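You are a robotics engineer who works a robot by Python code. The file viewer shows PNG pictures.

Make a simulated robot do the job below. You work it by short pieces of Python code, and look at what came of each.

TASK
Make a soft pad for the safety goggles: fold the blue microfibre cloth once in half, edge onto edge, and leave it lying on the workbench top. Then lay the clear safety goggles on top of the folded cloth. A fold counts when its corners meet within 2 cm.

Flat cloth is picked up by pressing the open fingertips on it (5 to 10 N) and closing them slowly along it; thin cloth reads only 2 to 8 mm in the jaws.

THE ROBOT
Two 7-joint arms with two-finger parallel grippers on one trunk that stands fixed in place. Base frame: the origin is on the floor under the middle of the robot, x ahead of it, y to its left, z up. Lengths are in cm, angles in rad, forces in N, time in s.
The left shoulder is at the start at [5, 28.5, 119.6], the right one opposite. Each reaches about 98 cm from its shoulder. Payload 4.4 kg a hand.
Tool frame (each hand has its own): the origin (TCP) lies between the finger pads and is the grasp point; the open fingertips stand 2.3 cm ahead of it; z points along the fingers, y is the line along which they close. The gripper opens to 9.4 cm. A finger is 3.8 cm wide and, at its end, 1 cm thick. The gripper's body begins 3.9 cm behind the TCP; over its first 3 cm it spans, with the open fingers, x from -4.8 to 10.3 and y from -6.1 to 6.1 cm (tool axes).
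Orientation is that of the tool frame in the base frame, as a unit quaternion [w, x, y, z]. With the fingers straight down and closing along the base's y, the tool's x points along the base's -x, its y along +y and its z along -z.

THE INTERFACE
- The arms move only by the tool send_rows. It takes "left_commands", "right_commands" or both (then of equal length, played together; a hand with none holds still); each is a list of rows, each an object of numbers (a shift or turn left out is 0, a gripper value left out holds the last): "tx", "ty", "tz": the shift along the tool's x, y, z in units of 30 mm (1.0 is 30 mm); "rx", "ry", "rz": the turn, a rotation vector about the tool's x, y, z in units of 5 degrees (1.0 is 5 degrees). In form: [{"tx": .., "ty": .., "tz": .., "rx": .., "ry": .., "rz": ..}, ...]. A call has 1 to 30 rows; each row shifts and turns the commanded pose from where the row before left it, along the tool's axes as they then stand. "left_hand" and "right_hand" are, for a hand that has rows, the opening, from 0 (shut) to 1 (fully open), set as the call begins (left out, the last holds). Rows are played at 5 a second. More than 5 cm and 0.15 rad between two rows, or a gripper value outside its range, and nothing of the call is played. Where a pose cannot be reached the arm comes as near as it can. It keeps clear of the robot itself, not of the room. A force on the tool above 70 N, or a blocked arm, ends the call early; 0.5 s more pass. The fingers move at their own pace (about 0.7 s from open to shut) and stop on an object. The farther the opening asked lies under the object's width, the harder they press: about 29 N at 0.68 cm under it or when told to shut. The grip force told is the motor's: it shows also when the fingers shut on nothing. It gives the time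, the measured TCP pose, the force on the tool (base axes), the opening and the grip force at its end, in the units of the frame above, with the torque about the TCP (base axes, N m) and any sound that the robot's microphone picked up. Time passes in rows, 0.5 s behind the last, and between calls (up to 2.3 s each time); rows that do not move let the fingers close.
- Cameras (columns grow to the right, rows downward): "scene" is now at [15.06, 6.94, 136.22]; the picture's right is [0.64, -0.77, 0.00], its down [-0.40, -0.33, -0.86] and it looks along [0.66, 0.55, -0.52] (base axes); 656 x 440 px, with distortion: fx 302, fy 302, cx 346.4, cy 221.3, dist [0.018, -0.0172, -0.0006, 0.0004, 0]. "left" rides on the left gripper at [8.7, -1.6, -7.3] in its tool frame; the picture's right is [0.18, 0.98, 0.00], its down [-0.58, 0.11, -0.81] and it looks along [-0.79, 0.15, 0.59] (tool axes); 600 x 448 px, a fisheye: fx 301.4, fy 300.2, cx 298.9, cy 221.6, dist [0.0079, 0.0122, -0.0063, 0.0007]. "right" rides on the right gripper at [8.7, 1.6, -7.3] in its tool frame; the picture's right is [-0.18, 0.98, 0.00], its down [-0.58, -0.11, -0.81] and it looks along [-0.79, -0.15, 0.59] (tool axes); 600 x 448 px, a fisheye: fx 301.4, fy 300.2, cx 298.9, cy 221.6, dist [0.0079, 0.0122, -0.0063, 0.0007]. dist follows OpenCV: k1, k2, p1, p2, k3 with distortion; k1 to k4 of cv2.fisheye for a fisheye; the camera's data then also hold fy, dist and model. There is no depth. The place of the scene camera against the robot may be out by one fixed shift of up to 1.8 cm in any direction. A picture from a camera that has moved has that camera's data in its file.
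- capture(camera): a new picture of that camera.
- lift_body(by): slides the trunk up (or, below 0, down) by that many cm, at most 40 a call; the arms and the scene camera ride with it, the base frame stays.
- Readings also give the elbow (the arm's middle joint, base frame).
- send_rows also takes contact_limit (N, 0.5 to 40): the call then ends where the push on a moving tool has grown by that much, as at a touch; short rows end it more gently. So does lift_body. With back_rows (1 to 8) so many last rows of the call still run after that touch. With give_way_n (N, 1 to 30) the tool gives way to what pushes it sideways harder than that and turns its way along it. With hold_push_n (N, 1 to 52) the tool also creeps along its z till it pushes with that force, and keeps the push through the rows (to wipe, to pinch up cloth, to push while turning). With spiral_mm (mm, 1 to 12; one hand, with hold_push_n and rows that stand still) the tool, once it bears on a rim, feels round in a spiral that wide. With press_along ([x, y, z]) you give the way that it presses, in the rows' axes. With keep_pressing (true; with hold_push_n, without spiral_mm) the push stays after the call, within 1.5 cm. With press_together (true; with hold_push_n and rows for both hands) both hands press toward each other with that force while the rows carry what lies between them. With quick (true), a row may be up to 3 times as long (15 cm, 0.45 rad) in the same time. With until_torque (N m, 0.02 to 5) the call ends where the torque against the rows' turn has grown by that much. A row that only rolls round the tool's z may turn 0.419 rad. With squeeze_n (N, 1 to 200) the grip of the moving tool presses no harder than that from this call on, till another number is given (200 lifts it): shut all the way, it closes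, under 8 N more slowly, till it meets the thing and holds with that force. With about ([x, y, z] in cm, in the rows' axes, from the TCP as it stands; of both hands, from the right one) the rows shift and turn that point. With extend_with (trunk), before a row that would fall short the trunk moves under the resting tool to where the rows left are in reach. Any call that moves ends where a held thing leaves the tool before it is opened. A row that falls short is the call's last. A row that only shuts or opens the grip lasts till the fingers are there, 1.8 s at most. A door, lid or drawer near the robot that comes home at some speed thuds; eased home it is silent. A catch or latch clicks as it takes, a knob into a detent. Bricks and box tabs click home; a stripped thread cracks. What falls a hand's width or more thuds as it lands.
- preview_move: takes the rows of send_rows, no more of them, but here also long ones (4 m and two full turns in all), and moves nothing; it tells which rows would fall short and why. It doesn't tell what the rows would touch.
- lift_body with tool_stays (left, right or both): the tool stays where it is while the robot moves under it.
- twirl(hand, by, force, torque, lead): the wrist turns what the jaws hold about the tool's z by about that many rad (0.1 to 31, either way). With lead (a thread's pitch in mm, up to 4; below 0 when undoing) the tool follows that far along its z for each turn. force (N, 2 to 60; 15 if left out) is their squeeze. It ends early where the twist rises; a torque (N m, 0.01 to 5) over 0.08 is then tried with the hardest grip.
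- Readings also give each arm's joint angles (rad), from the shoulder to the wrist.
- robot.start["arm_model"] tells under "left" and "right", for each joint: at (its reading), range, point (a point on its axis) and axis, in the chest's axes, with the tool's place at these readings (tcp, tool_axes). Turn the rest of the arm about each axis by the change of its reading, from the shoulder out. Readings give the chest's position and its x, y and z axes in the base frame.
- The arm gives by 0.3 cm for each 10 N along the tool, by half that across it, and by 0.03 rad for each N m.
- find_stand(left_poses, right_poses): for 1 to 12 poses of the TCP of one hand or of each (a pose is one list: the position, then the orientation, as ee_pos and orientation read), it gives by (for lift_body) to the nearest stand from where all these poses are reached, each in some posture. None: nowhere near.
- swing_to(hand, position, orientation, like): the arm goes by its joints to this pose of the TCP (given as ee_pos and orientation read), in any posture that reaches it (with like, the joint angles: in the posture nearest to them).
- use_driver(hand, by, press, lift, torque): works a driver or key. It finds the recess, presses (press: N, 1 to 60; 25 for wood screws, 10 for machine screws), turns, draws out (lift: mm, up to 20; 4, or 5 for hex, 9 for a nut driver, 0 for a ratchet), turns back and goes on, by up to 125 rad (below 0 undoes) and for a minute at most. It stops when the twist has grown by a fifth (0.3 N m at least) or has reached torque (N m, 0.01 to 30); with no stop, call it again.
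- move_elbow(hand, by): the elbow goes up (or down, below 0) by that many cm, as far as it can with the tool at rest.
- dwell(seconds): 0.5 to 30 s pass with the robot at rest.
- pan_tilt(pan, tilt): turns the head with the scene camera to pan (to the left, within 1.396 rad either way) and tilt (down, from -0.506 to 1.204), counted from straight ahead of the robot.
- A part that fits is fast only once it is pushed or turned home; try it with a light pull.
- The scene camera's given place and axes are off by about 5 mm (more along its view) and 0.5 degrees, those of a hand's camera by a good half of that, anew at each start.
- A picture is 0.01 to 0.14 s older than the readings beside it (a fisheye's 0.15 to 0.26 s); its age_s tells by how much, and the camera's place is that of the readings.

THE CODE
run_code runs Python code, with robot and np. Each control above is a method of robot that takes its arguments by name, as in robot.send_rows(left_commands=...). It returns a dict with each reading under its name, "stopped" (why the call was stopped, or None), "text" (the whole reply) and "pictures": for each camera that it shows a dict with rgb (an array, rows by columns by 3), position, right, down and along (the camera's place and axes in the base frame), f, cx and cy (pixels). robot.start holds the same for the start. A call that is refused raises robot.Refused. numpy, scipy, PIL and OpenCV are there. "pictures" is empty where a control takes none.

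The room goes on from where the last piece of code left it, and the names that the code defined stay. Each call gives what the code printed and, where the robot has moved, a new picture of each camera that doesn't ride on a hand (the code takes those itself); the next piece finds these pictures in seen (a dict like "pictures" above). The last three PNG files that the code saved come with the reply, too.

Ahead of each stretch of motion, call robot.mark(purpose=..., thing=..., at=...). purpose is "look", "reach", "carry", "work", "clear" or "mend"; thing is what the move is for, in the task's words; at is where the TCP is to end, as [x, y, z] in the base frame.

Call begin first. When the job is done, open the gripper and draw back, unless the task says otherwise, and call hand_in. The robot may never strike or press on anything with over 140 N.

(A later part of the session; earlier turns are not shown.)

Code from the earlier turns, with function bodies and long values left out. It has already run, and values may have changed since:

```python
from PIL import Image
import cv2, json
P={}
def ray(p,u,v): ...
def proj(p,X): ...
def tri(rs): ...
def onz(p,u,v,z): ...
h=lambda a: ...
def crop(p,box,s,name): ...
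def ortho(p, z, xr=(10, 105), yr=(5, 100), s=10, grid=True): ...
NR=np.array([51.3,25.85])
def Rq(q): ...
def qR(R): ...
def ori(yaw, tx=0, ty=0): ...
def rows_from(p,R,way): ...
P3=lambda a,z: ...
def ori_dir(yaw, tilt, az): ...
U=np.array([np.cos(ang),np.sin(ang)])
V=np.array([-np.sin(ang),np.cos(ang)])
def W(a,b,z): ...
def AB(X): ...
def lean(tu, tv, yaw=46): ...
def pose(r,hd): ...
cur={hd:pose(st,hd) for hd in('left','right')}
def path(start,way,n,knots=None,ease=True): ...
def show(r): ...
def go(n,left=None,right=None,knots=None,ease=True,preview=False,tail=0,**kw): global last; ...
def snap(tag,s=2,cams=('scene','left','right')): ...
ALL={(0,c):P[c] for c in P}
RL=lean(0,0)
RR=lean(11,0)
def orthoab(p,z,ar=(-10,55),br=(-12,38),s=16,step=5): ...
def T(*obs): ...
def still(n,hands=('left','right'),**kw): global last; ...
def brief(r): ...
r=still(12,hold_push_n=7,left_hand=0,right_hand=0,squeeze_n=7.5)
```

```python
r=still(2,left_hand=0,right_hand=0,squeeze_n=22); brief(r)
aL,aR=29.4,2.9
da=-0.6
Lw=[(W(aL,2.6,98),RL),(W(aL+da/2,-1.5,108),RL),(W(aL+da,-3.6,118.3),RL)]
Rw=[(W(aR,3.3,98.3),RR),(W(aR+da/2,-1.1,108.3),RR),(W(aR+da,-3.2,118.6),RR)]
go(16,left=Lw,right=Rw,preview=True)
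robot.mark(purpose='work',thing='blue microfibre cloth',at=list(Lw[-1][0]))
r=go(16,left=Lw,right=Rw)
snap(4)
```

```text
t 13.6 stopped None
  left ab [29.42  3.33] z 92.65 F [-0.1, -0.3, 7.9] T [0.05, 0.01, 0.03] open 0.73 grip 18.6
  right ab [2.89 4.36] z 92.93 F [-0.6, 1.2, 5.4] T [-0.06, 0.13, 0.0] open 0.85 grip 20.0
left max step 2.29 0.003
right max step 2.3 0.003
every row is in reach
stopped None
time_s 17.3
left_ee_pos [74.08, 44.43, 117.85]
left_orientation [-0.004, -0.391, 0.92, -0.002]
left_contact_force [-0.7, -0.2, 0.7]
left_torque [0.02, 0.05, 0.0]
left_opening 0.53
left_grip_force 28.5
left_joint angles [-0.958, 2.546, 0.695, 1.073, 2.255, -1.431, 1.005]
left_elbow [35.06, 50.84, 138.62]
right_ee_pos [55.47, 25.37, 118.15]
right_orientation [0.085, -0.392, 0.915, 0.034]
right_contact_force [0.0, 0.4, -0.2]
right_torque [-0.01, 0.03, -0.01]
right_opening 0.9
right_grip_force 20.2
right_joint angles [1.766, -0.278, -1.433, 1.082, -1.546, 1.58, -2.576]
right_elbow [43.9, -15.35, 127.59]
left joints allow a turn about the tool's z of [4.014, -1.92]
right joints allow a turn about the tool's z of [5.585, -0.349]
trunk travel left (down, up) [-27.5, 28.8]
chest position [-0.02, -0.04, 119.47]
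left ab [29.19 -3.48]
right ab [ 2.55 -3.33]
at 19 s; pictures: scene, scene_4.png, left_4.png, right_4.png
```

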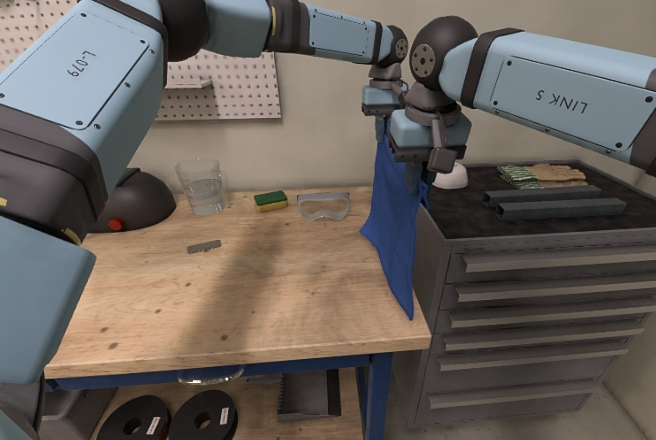

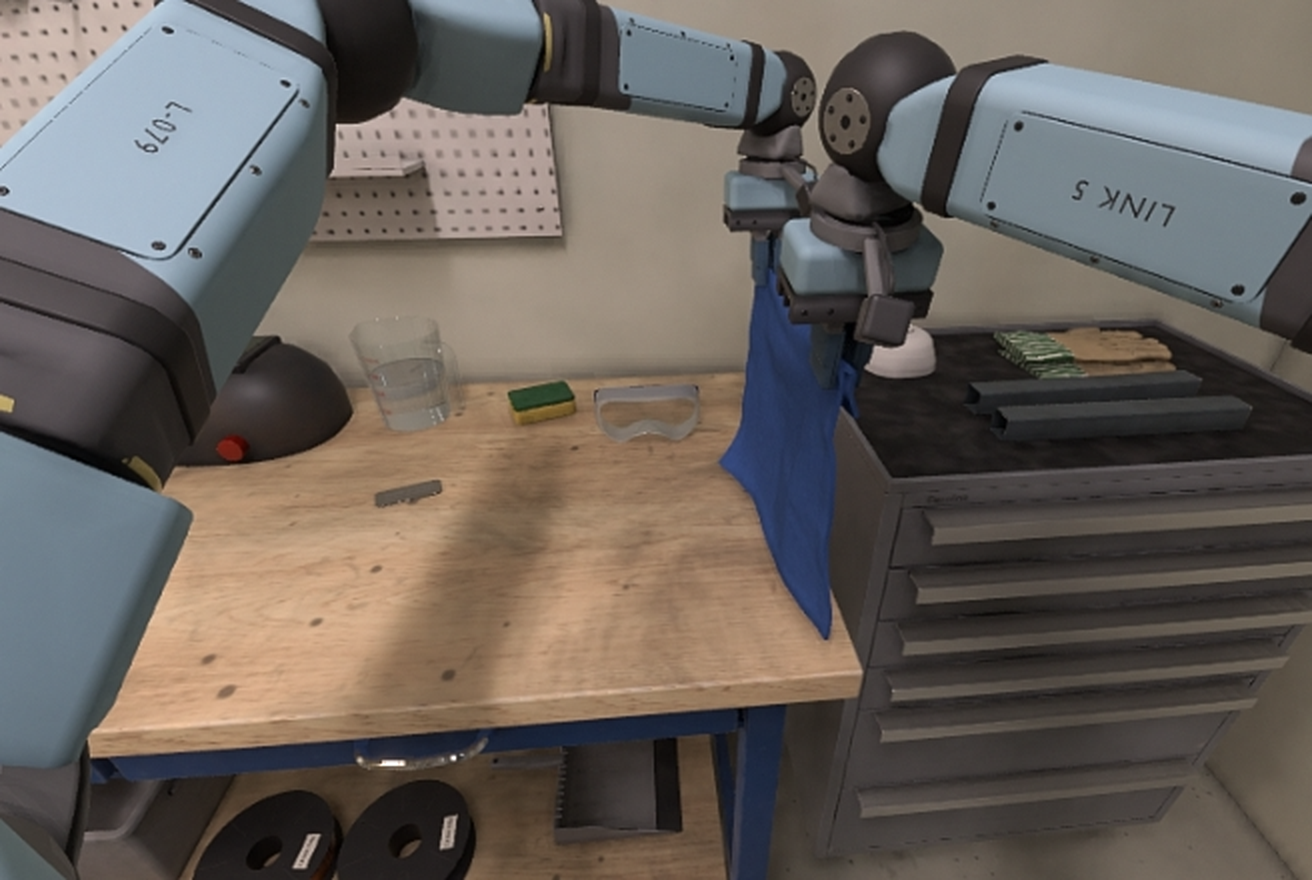

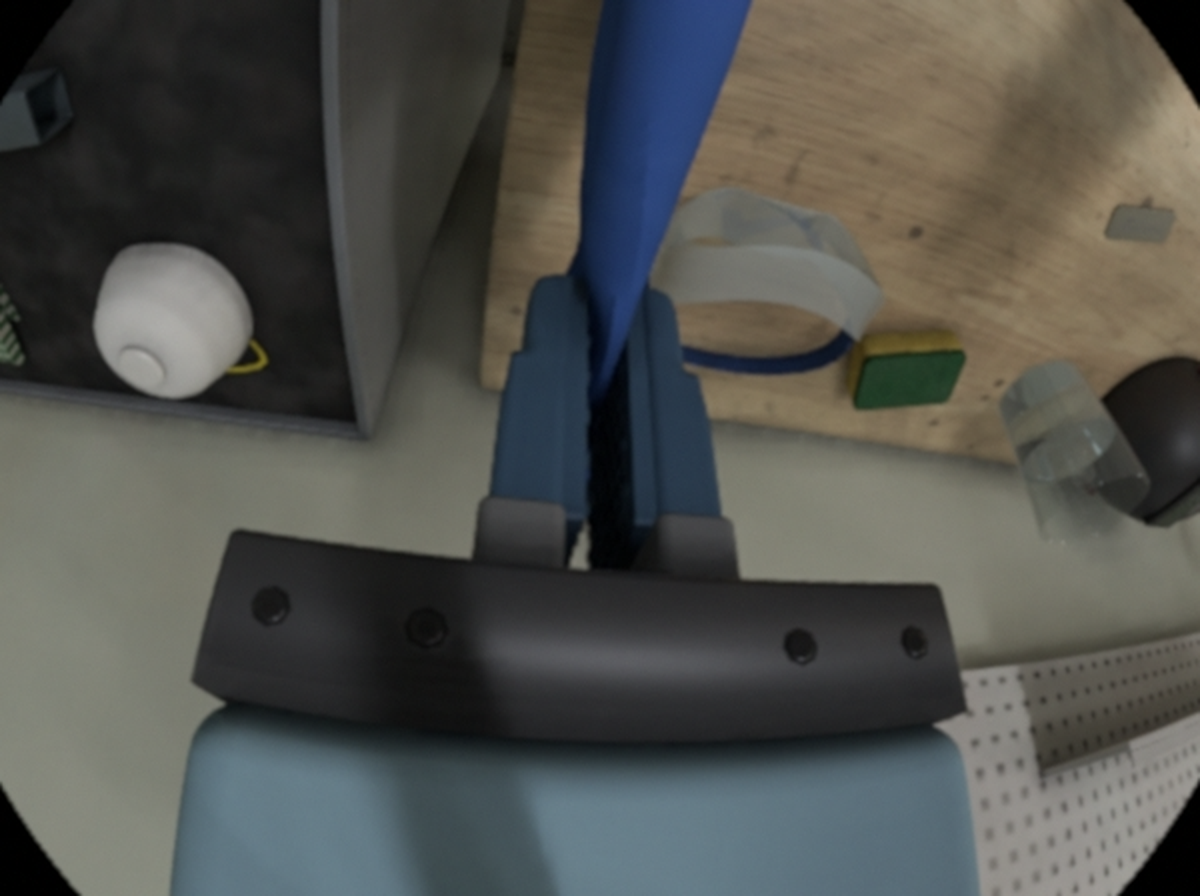

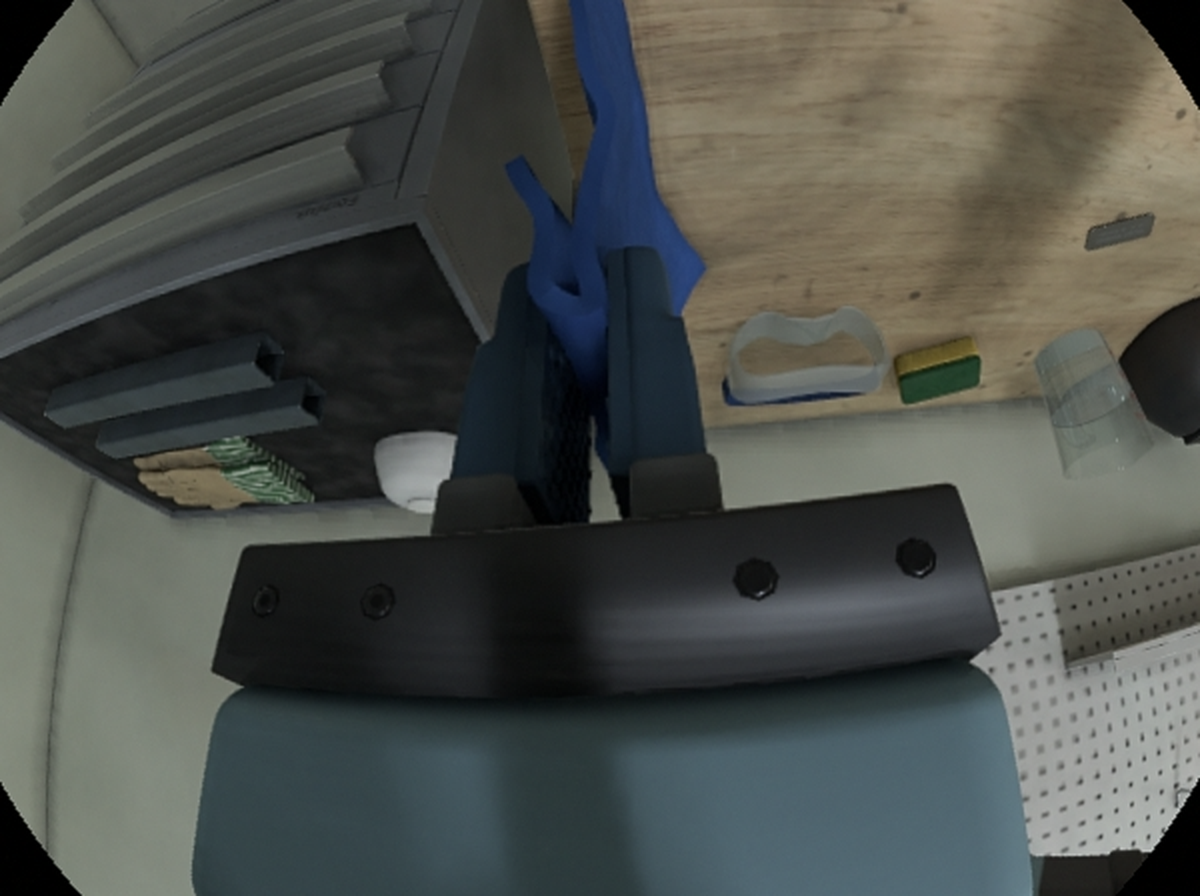

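```python
print('far bottom',T((4,'scene',(720,463)),(4,'right',(706,267))))
print('ref knot',T((4,'scene',(376,569)),(0,'left',(1001,105))))
for z in (90.6,91,92,93): print(z,'far scene',AB(onz(P['scene'],*h((720,463)),z)),'far right',AB(onz(P['right'],*h((706,267)),z)),'near',AB(onz(P['scene'],*h((828,639)),z)))
crop(P['scene'],(330,110,460,340),5,'a.png')
crop(P['right'],(240,0,380,200),5,'b.png')
print(AB(onz(ALL[(0,'scene')],*h((777,633)),91)),AB(onz(ALL[(0,'scene')],*h((729,454)),91)))
```

```text
far bottom (array([30.98,  1.48, 89.85]), [0.28, 0.28])
ref knot (array([13.42, 41.35, 90.71]), [0.3, 0.3])
90.6 far scene [30.25  1.79] far right [29.8   1.22] near [-1.02 -3.94]
91 far scene [29.64  1.89] far right [29.35  1.19] near [-1.35 -3.79]
92 far scene [28.12  2.13] far right [28.23  1.09] near [-2.18 -3.42]
93 far scene [26.6   2.38] far right [27.11  0.99] near [-3.01 -3.05]
[-0.02  0.75] [32.02  0.26]
at 19 s; pictures: a.png, b.png
```

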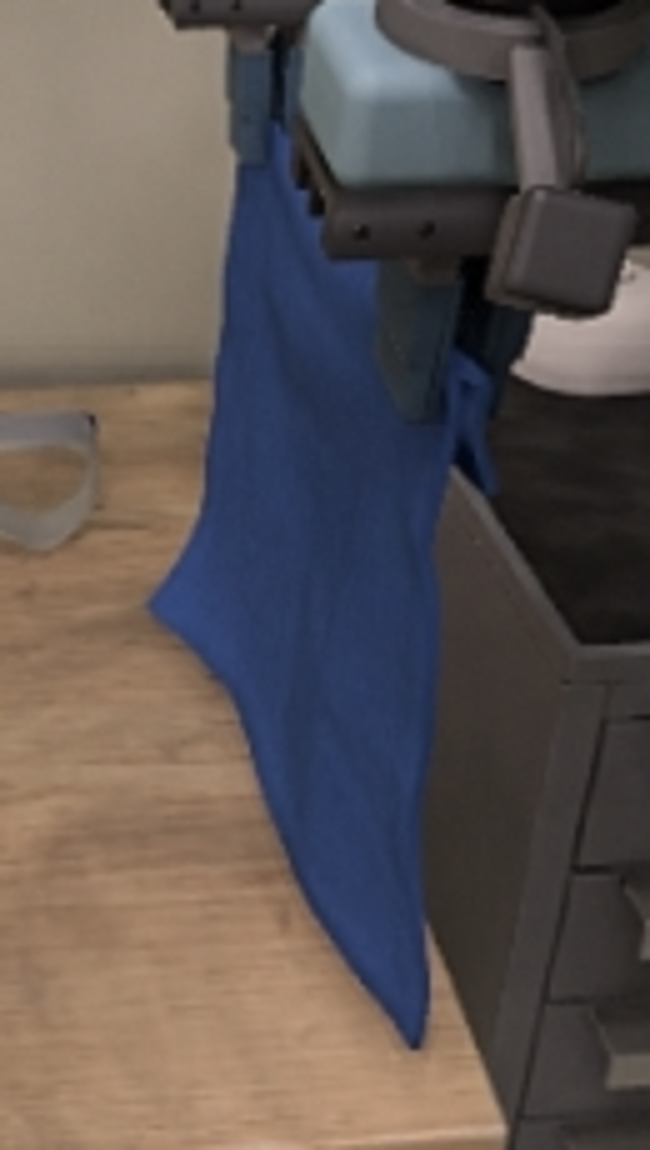

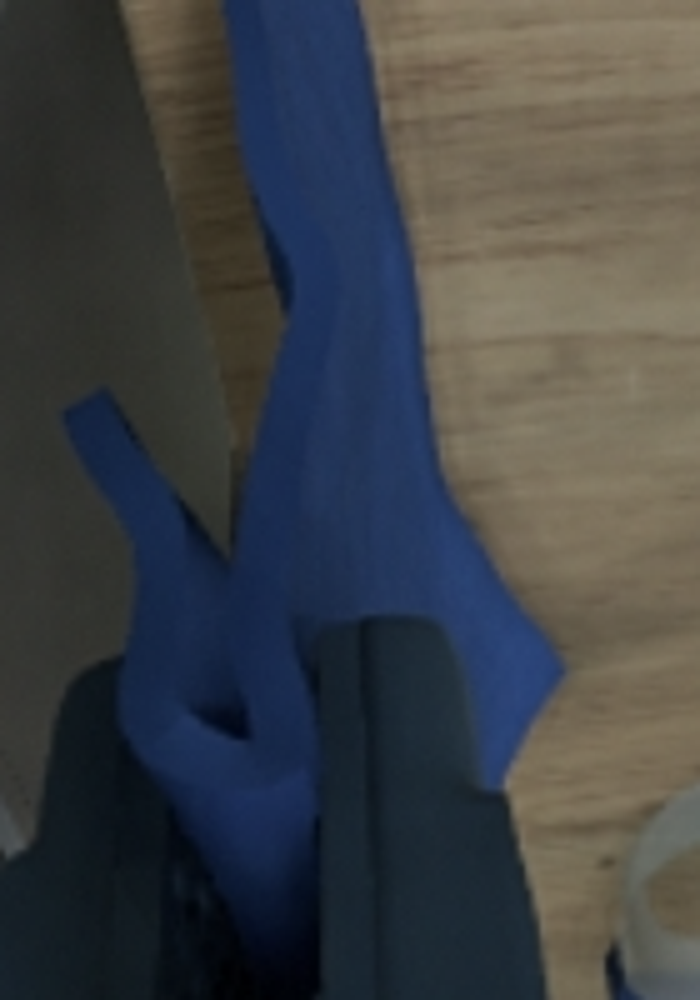

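```python
Lw=[(W(29.1,-3.6,120.9),RL)]; Rw=[(W(2.55,-3.3,120.9),RR)]
robot.mark(purpose='work',thing='blue microfibre cloth',at=list(Lw[-1][0]))
r=go(4,left=Lw,right=Rw)
snap(5)
crop(P['scene'],(330,90,460,340),4,'a.png')
```

```text
stopped None
time_s 20.7
left_ee_pos [74.0, 44.19, 120.86]
left_orientation [0.001, -0.391, 0.92, 0.0]
left_contact_force [-0.6, -0.4, 0.4]
left_torque [0.03, 0.0, 0.02]
left_opening 0.53
left_grip_force 28.4
left_joint angles [-0.941, 2.552, 0.731, 1.051, 2.236, -1.482, 1.011]
left_elbow [34.6, 50.85, 139.19]
right_ee_pos [55.25, 25.43, 121.02]
right_orientation [0.088, -0.391, 0.916, 0.04]
right_contact_force [1.0, 0.5, -0.4]
right_torque [0.03, 0.0, -0.02]
right_opening 0.9
right_grip_force 20.5
right_joint angles [1.799, -0.281, -1.405, 1.063, -1.527, 1.599, -2.583]
right_elbow [43.66, -14.68, 129.12]
left joints allow a turn about the tool's z of [4.014, -1.92]
right joints allow a turn about the tool's z of [5.585, -0.349]
trunk travel left (down, up) [-27.5, 28.8]
chest position [0.02, 0.03, 119.56]
left ab [28.96 -3.59]
right ab [ 2.44 -3.13]
at 22 s; pictures: scene, left_5.png, right_5.png, a.png
```

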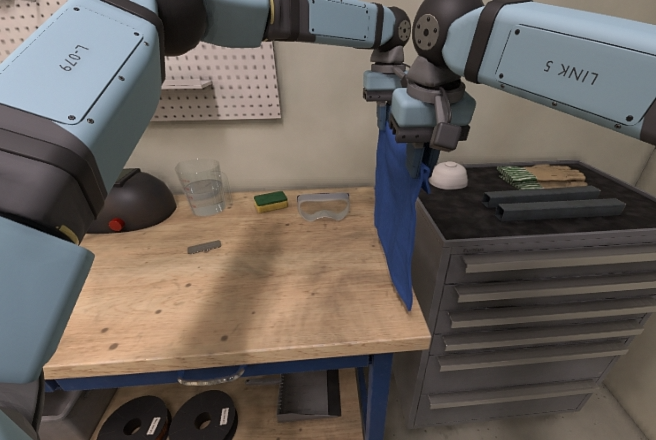

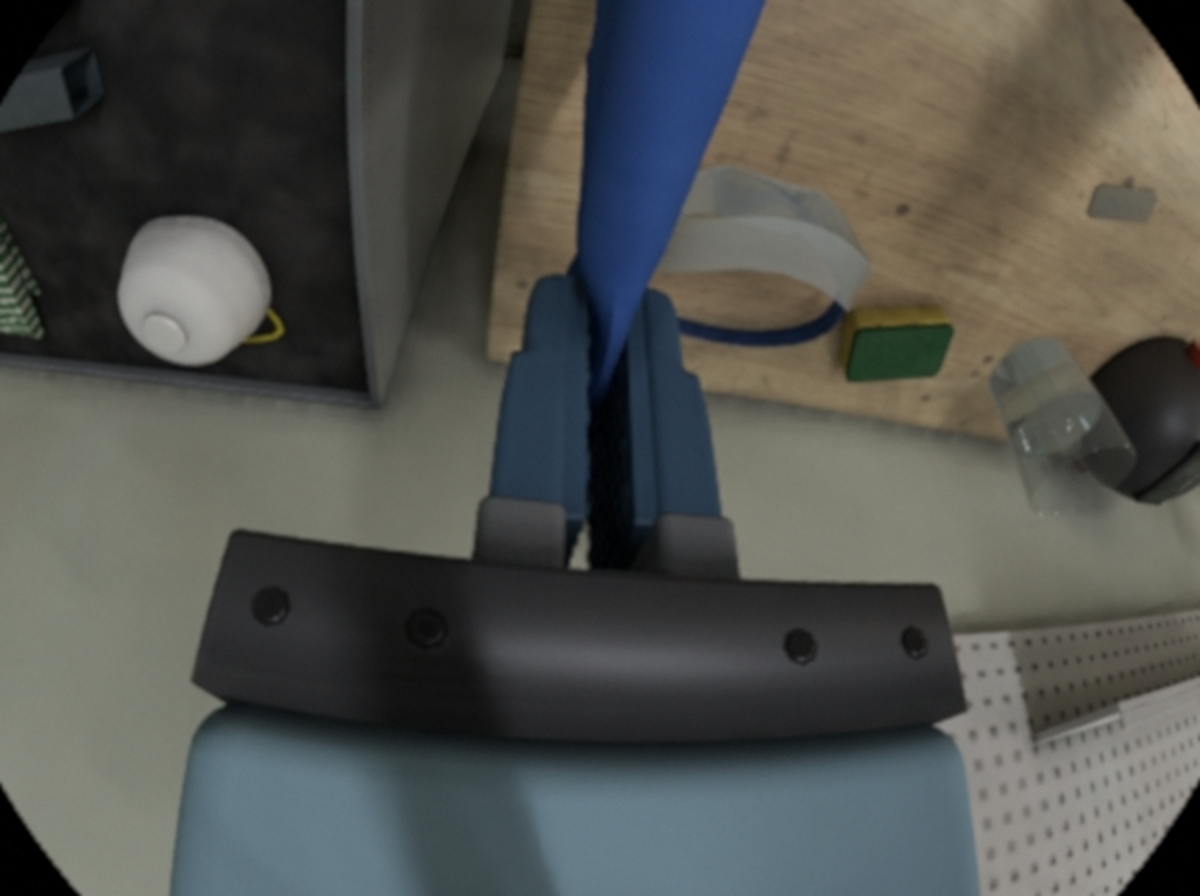

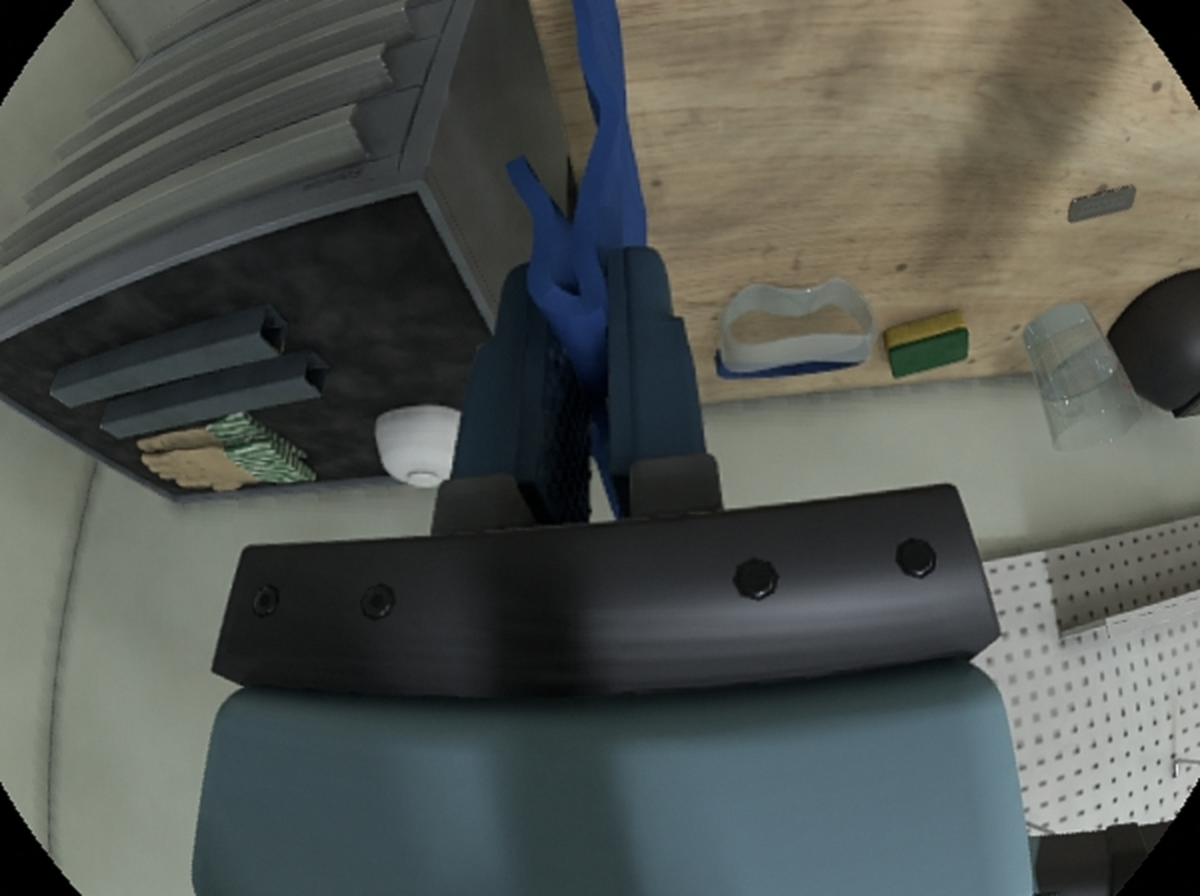

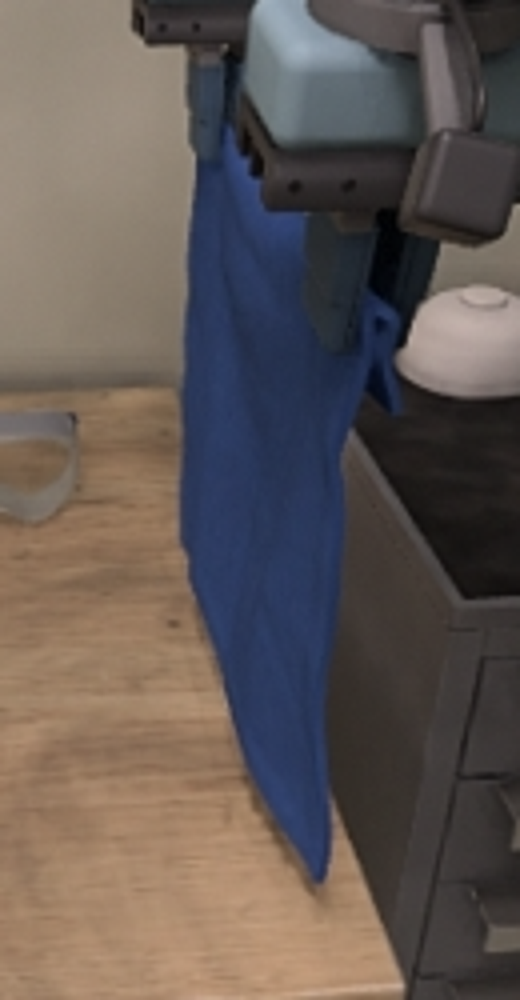

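```python
prof=[(-1.2,119.3,0,0),(2.2,117.3,2,0),(7.2,112.3,9,1),(11.3,107,17,2),(13.6,102.8,22,3)]
Lw=[(W(29.05,b-0.4,z),lean(0,tv)) for b,z,tv,du in prof]
Rw=[(W(2.45,b,z+0.1),lean(11+du,tv)) for b,z,tv,du in prof]
go(18,left=Lw,right=Rw,preview=True)
```

```text
left max step 1.79 0.036
right max step 1.8 0.036
every row is in reach
at 22 s; pictures: scene
```

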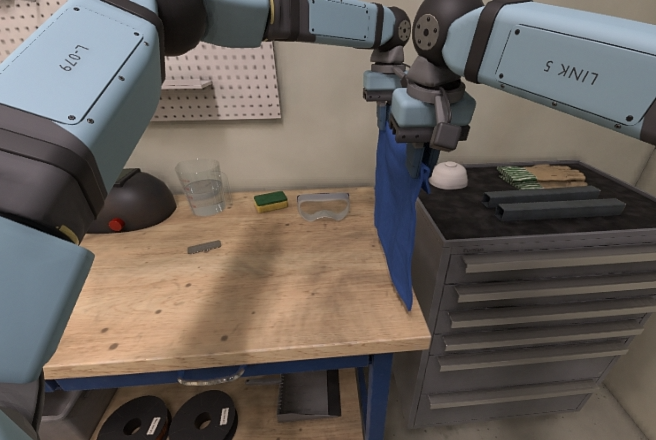

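```python
robot.mark(purpose='work',thing='blue microfibre cloth',at=list(Lw[-1][0]))
r=go(18,left=Lw,right=Rw)
snap(6)
```

```text
stopped None
time_s 26.6
left_ee_pos [61.99, 55.86, 103.02]
left_orientation [-0.075, -0.383, 0.903, 0.178]
left_contact_force [0.1, 0.1, -0.9]
left_torque [-0.03, -0.03, -0.01]
left_opening 0.53
left_grip_force 28.1
left_joint angles [-0.96, 2.354, 0.475, 1.388, 1.96, -1.429, 1.08]
left_elbow [30.86, 57.45, 135.38]
right_ee_pos [43.6, 37.02, 102.82]
right_orientation [0.036, -0.355, 0.908, 0.22]
right_contact_force [0.6, -0.9, 0.6]
right_torque [-0.01, -0.02, 0.01]
right_opening 0.9
right_grip_force 20.5
right_joint angles [1.499, -0.412, -1.548, 1.15, -1.546, 1.152, -2.349]
right_elbow [42.61, -9.77, 116.93]
left joints allow a turn about the tool's z of [4.014, -1.92]
right joints allow a turn about the tool's z of [5.236, -0.524]
trunk travel left (down, up) [-27.5, 28.8]
chest position [-0.03, 0.05, 119.42]
left ab [29.01 13.16]
right ab [ 2.69 13.3 ]
at 27 s; pictures: scene, scene_6.png, left_6.png, right_6.png
```

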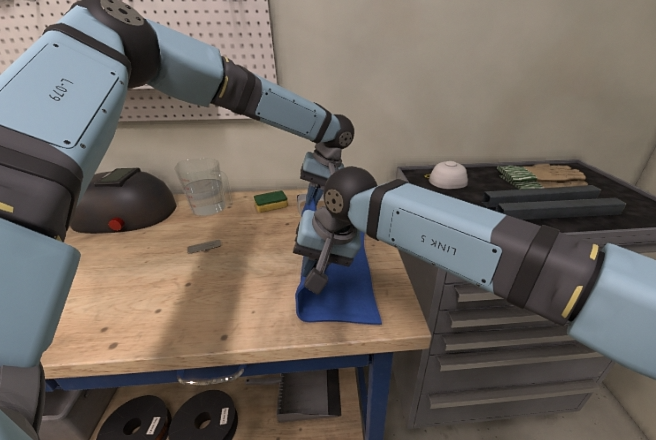

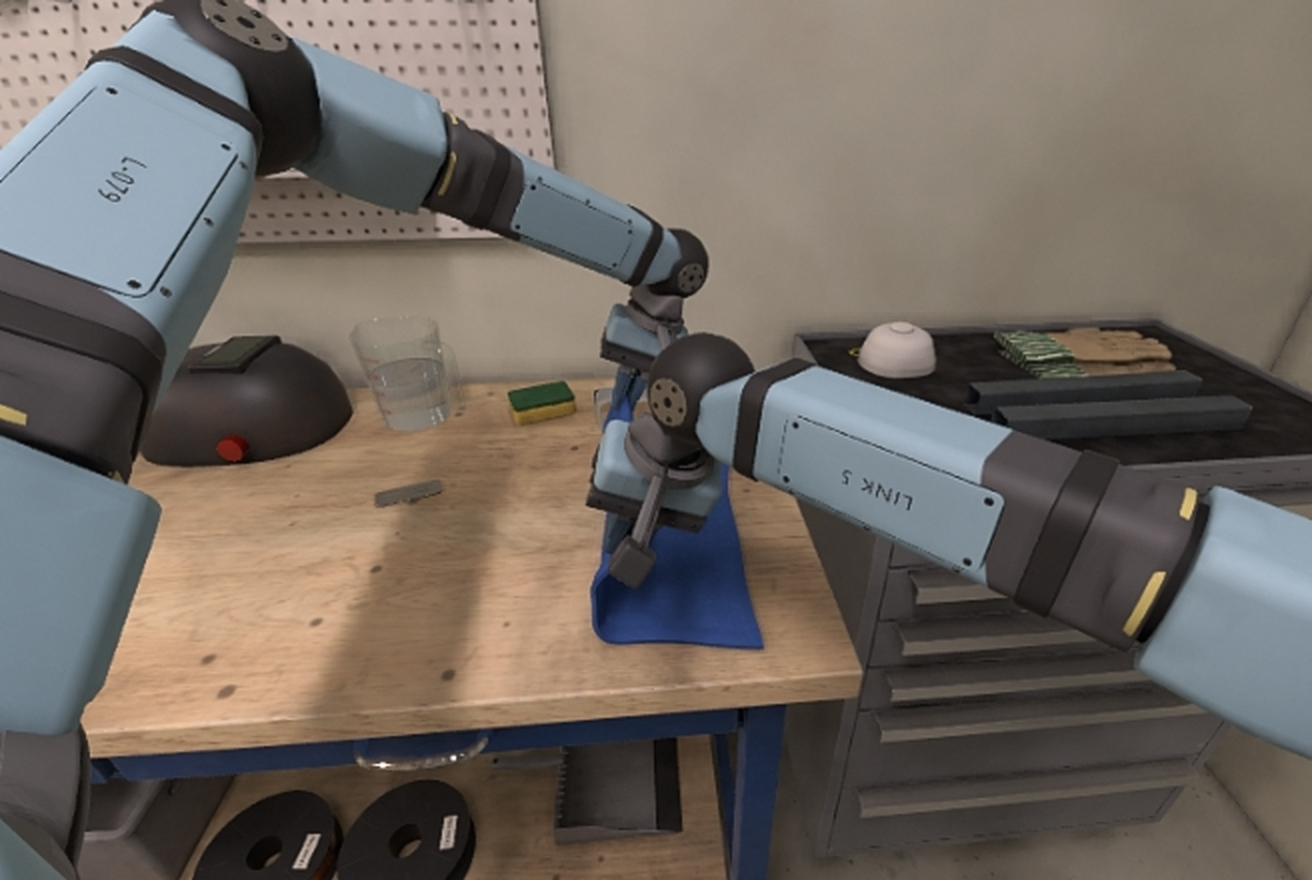

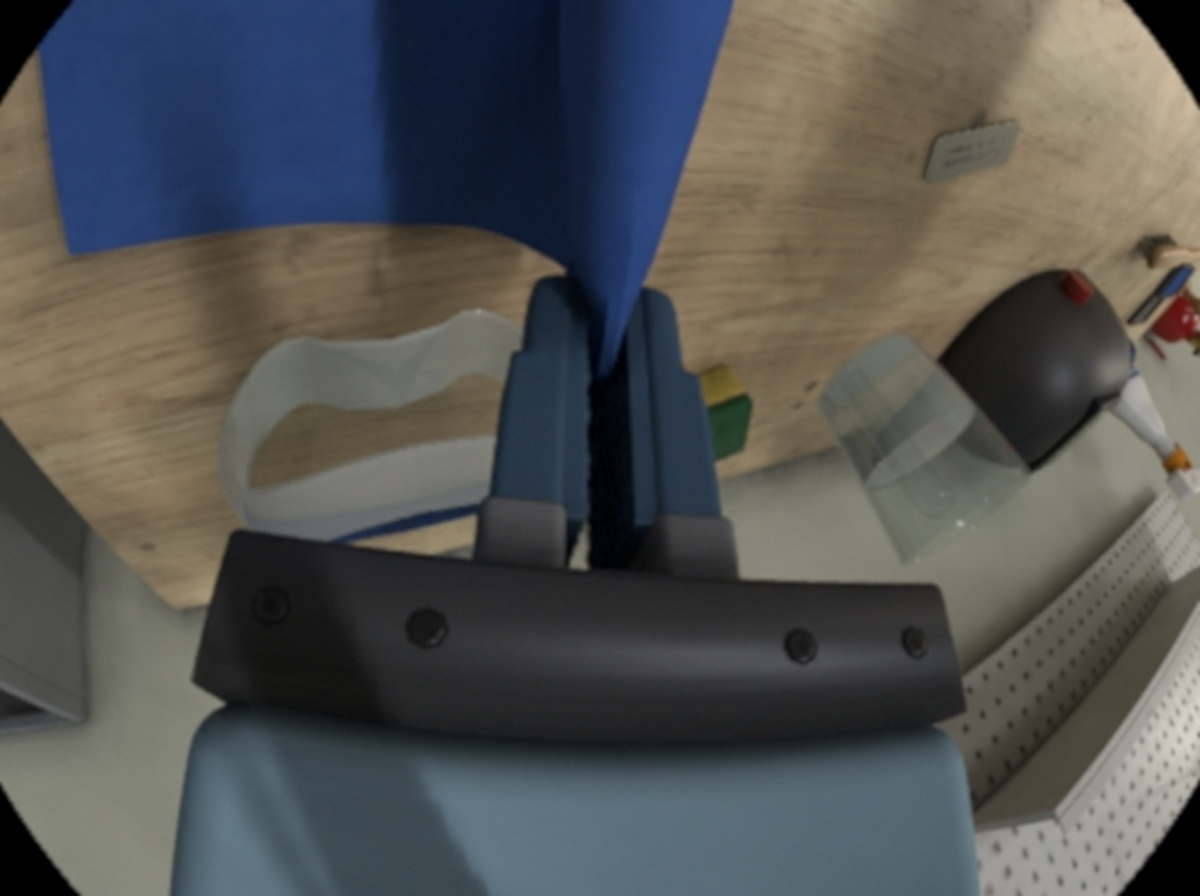

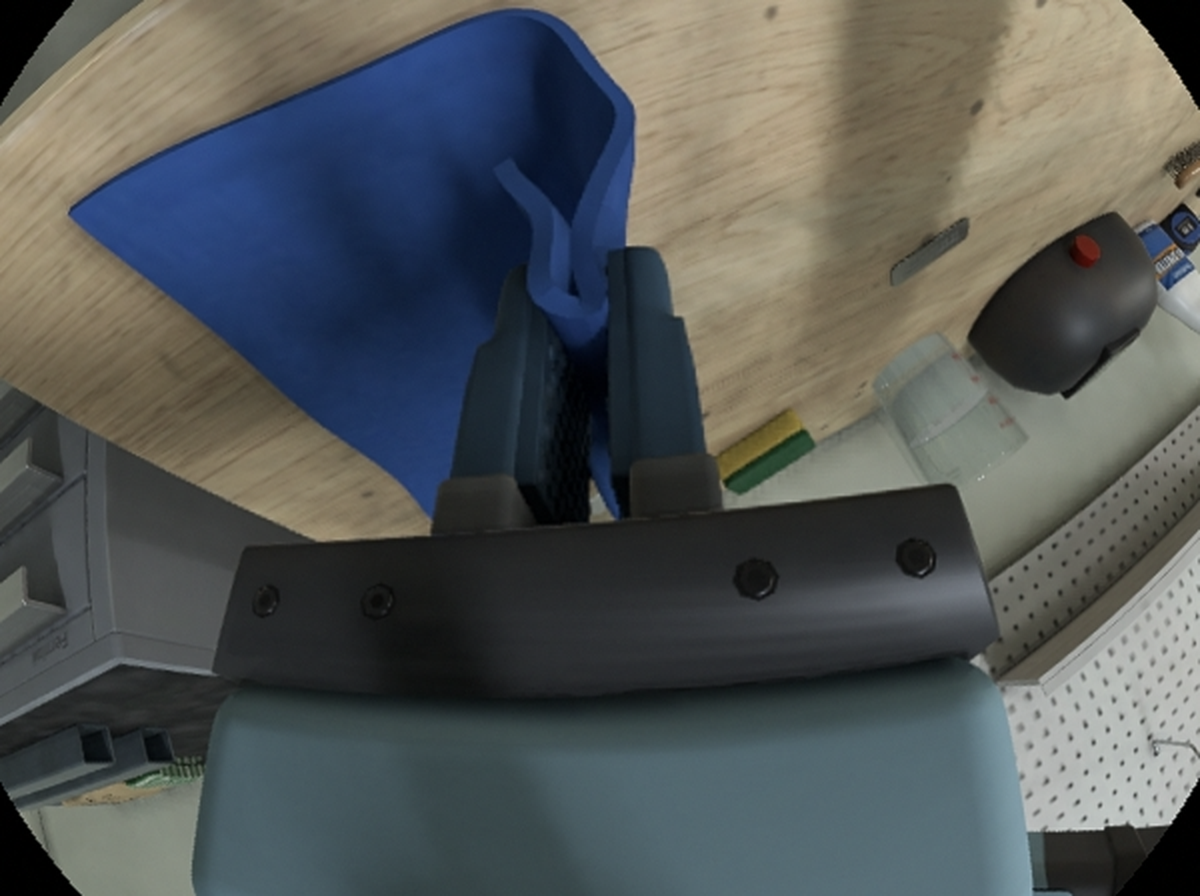

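```python
print('near: right cam',AB(onz(P['right'],*h((69,213)),90.9)),'scene',AB(onz(P['scene'],*h((763,647)),90.9))-[0,0.75])
print('far: left cam',AB(onz(P['left'],*h((71,255)),90.9)))
Image.fromarray(np.hstack([orthoab(P['left'],90.9,ar=(-8,40),br=(-10,25),s=20),orthoab(P['right'],90.9,ar=(-8,40),br=(-10,25),s=20)])).save('a.png')
# cloth's near edge in the right pinch, in the plane a = const, tool coordinates
def intool(p,hd,uv,xt,ps=None):
    o,d=ray(p,*h(uv)); pos,R=ps or cur[hd]; o=R.inv().apply(o-pos); d=R.inv().apply(d); return o+d*(xt-o[0])/d[0]
for xt in (2.5,3.0,3.5):
    pts=np.array([intool(P['right'],'right',uv,xt) for uv in [(504,166),(540,215),(538,290),(565,308),(593,295),(585,235),(600,175),(622,115)]])
    print(xt,pts[:,1:].round(1).tolist(),np.cumsum(np.linalg.norm(np.diff(pts,axis=0),axis=1)))
print(intool(P['right'],'right',(608,250),1.9),intool(P['right'],'right',(528,265),1.9))
ims=[np.array(Image.fromarray(ALL[(t,'left')]['rgb']).crop((240,90,370,270)).resize((390,540),Image.BICUBIC)) for t in (3,4,5,6)]
Image.fromarray(np.hstack(ims)).save('b.png')
```

```text
near: right cam [-1.75  2.02] scene [-1.53  1.67]
far: left cam [30.92 -0.49]
2.5 [[-1.9, 6.0], [-0.8, 3.3], [-0.6, 0.8], [-0.1, 0.2], [0.3, 0.4], [0.2, 2.3], [0.4, 4.6], [1.0, 7.8]] [ 2.89  5.38  6.15  6.67  8.51 10.84 14.12]
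3.0 [[-1.6, 4.9], [-0.6, 2.4], [-0.5, 0.1], [-0.0, -0.4], [0.4, -0.2], [0.3, 1.5], [0.5, 3.6], [1.1, 6.6]] [ 2.66  4.95  5.66  6.13  7.82  9.97 12.99]
3.5 [[-1.3, 3.8], [-0.4, 1.6], [-0.3, -0.5], [0.1, -1.0], [0.5, -0.8], [0.4, 0.7], [0.6, 2.7], [1.1, 5.4]] [ 2.42  4.52  5.17  5.6   7.14  9.1  11.85]
[1.9  0.49 2.51] [ 1.9  -1.12  2.44]
at 27 s; pictures: a.png, b.png
```

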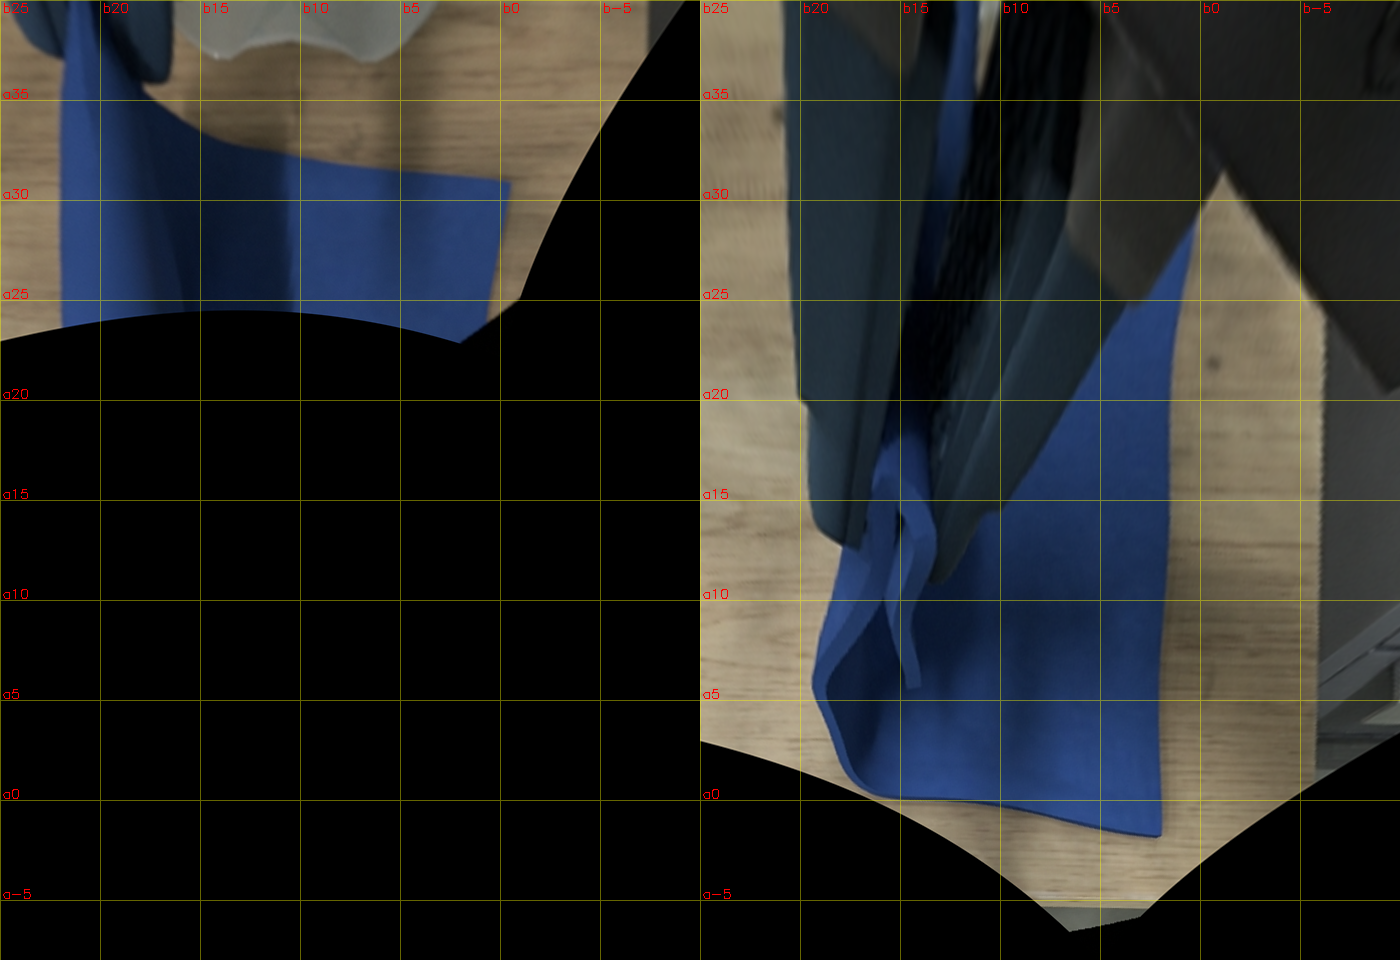

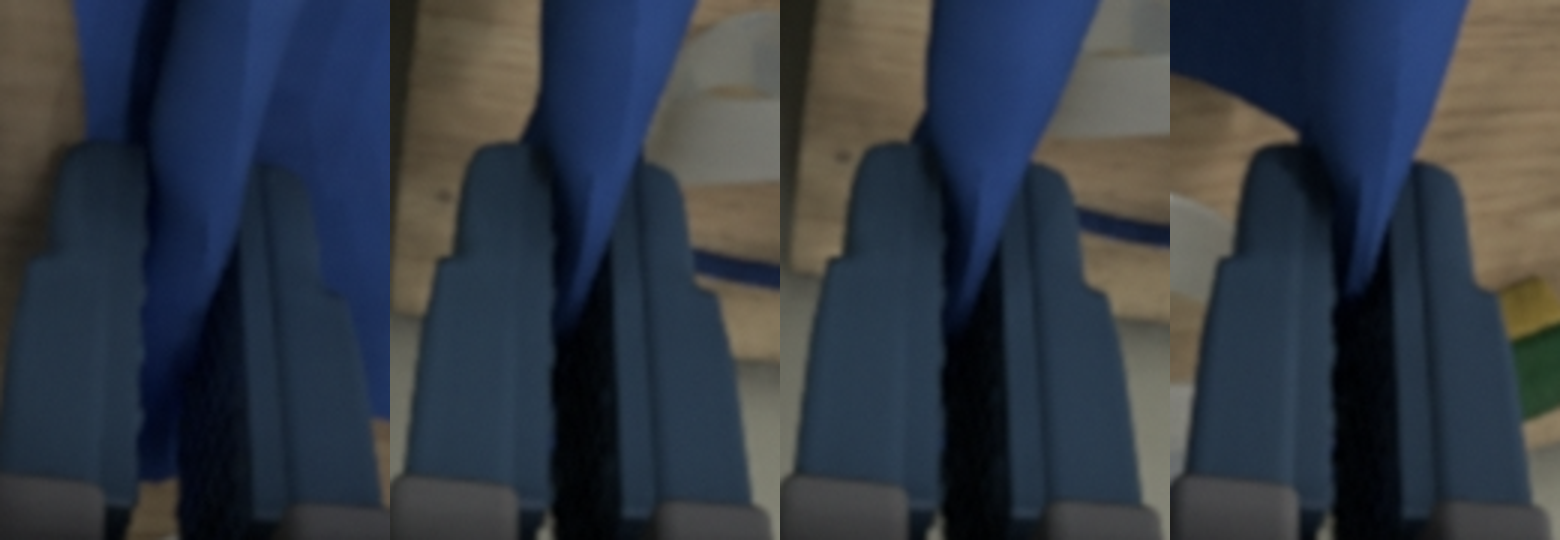

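```python
for t,uv in((3,(585,498)),(5,(601,398)),(6,(606,377))): print(t,intool(P['left'],'left',uv,-2.8))
Lw=[(W(28.6,7.6,100.8),lean(0,9,44)),(W(27.9,2.6,98.0),lean(0,-4,42)),(W(28.0,3.2,95.7),lean(0,-2,42)),(W(28.0,3.9,93.9),lean(0,0,42))]
Rw=[(W(2.1,8.8,100.8),lean(13,10,44)),(W(1.4,4.8,98.0),lean(12,0,42)),(W(1.5,5.4,95.9),lean(12,0,42)),(W(1.5,6.1,94.2),lean(12,0,42))]
kn=[0,6,11.5,14.5,17]
go(16,left=Lw,right=Rw,knots=kn,preview=True)
robot.mark(purpose='work',thing='blue microfibre cloth',at=list(Lw[-1][0]))
r=go(16,left=Lw,right=Rw,knots=kn)
snap(7)
```

```text
3 [-2.8   0.14 -0.14]
5 [-2.8   0.51  2.9 ]
6 [-2.8   0.65  3.66]
left max step 1.84 0.078
right max step 1.54 0.058
every row is in reach
stopped None
time_s 30.5
left_ee_pos [68.1, 48.64, 94.01]
left_orientation [0.002, -0.361, 0.932, 0.001]
left_contact_force [-0.7, -0.3, 5.1]
left_torque [0.0, -0.03, 0.03]
left_opening 0.52
left_grip_force 28.2
left_joint angles [-1.152, 2.395, 0.571, 1.335, 2.107, -1.009, 1.012]
left_elbow [34.68, 56.55, 130.8]
right_ee_pos [47.83, 31.46, 94.29]
right_orientation [0.096, -0.358, 0.928, 0.044]
right_contact_force [-0.5, -0.8, 1.4]
right_torque [-0.02, 0.01, -0.04]
right_opening 0.9
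right_grip_force 20.0
right_joint angles [1.529, -0.4, -1.773, 1.154, -1.684, 1.234, -2.285]
right_elbow [42.9, -10.55, 117.34]
left joints allow a turn about the tool's z of [4.014, -2.094]
right joints allow a turn about the tool's z of [5.411, -0.698]
trunk travel left (down, up) [-27.5, 28.8]
chest position [0.01, -0.03, 119.18]
left ab [28.06  3.75]
right ab [1.63 6.39]
at 30 s; pictures: scene, scene_7.png, left_7.png, right_7.png
```

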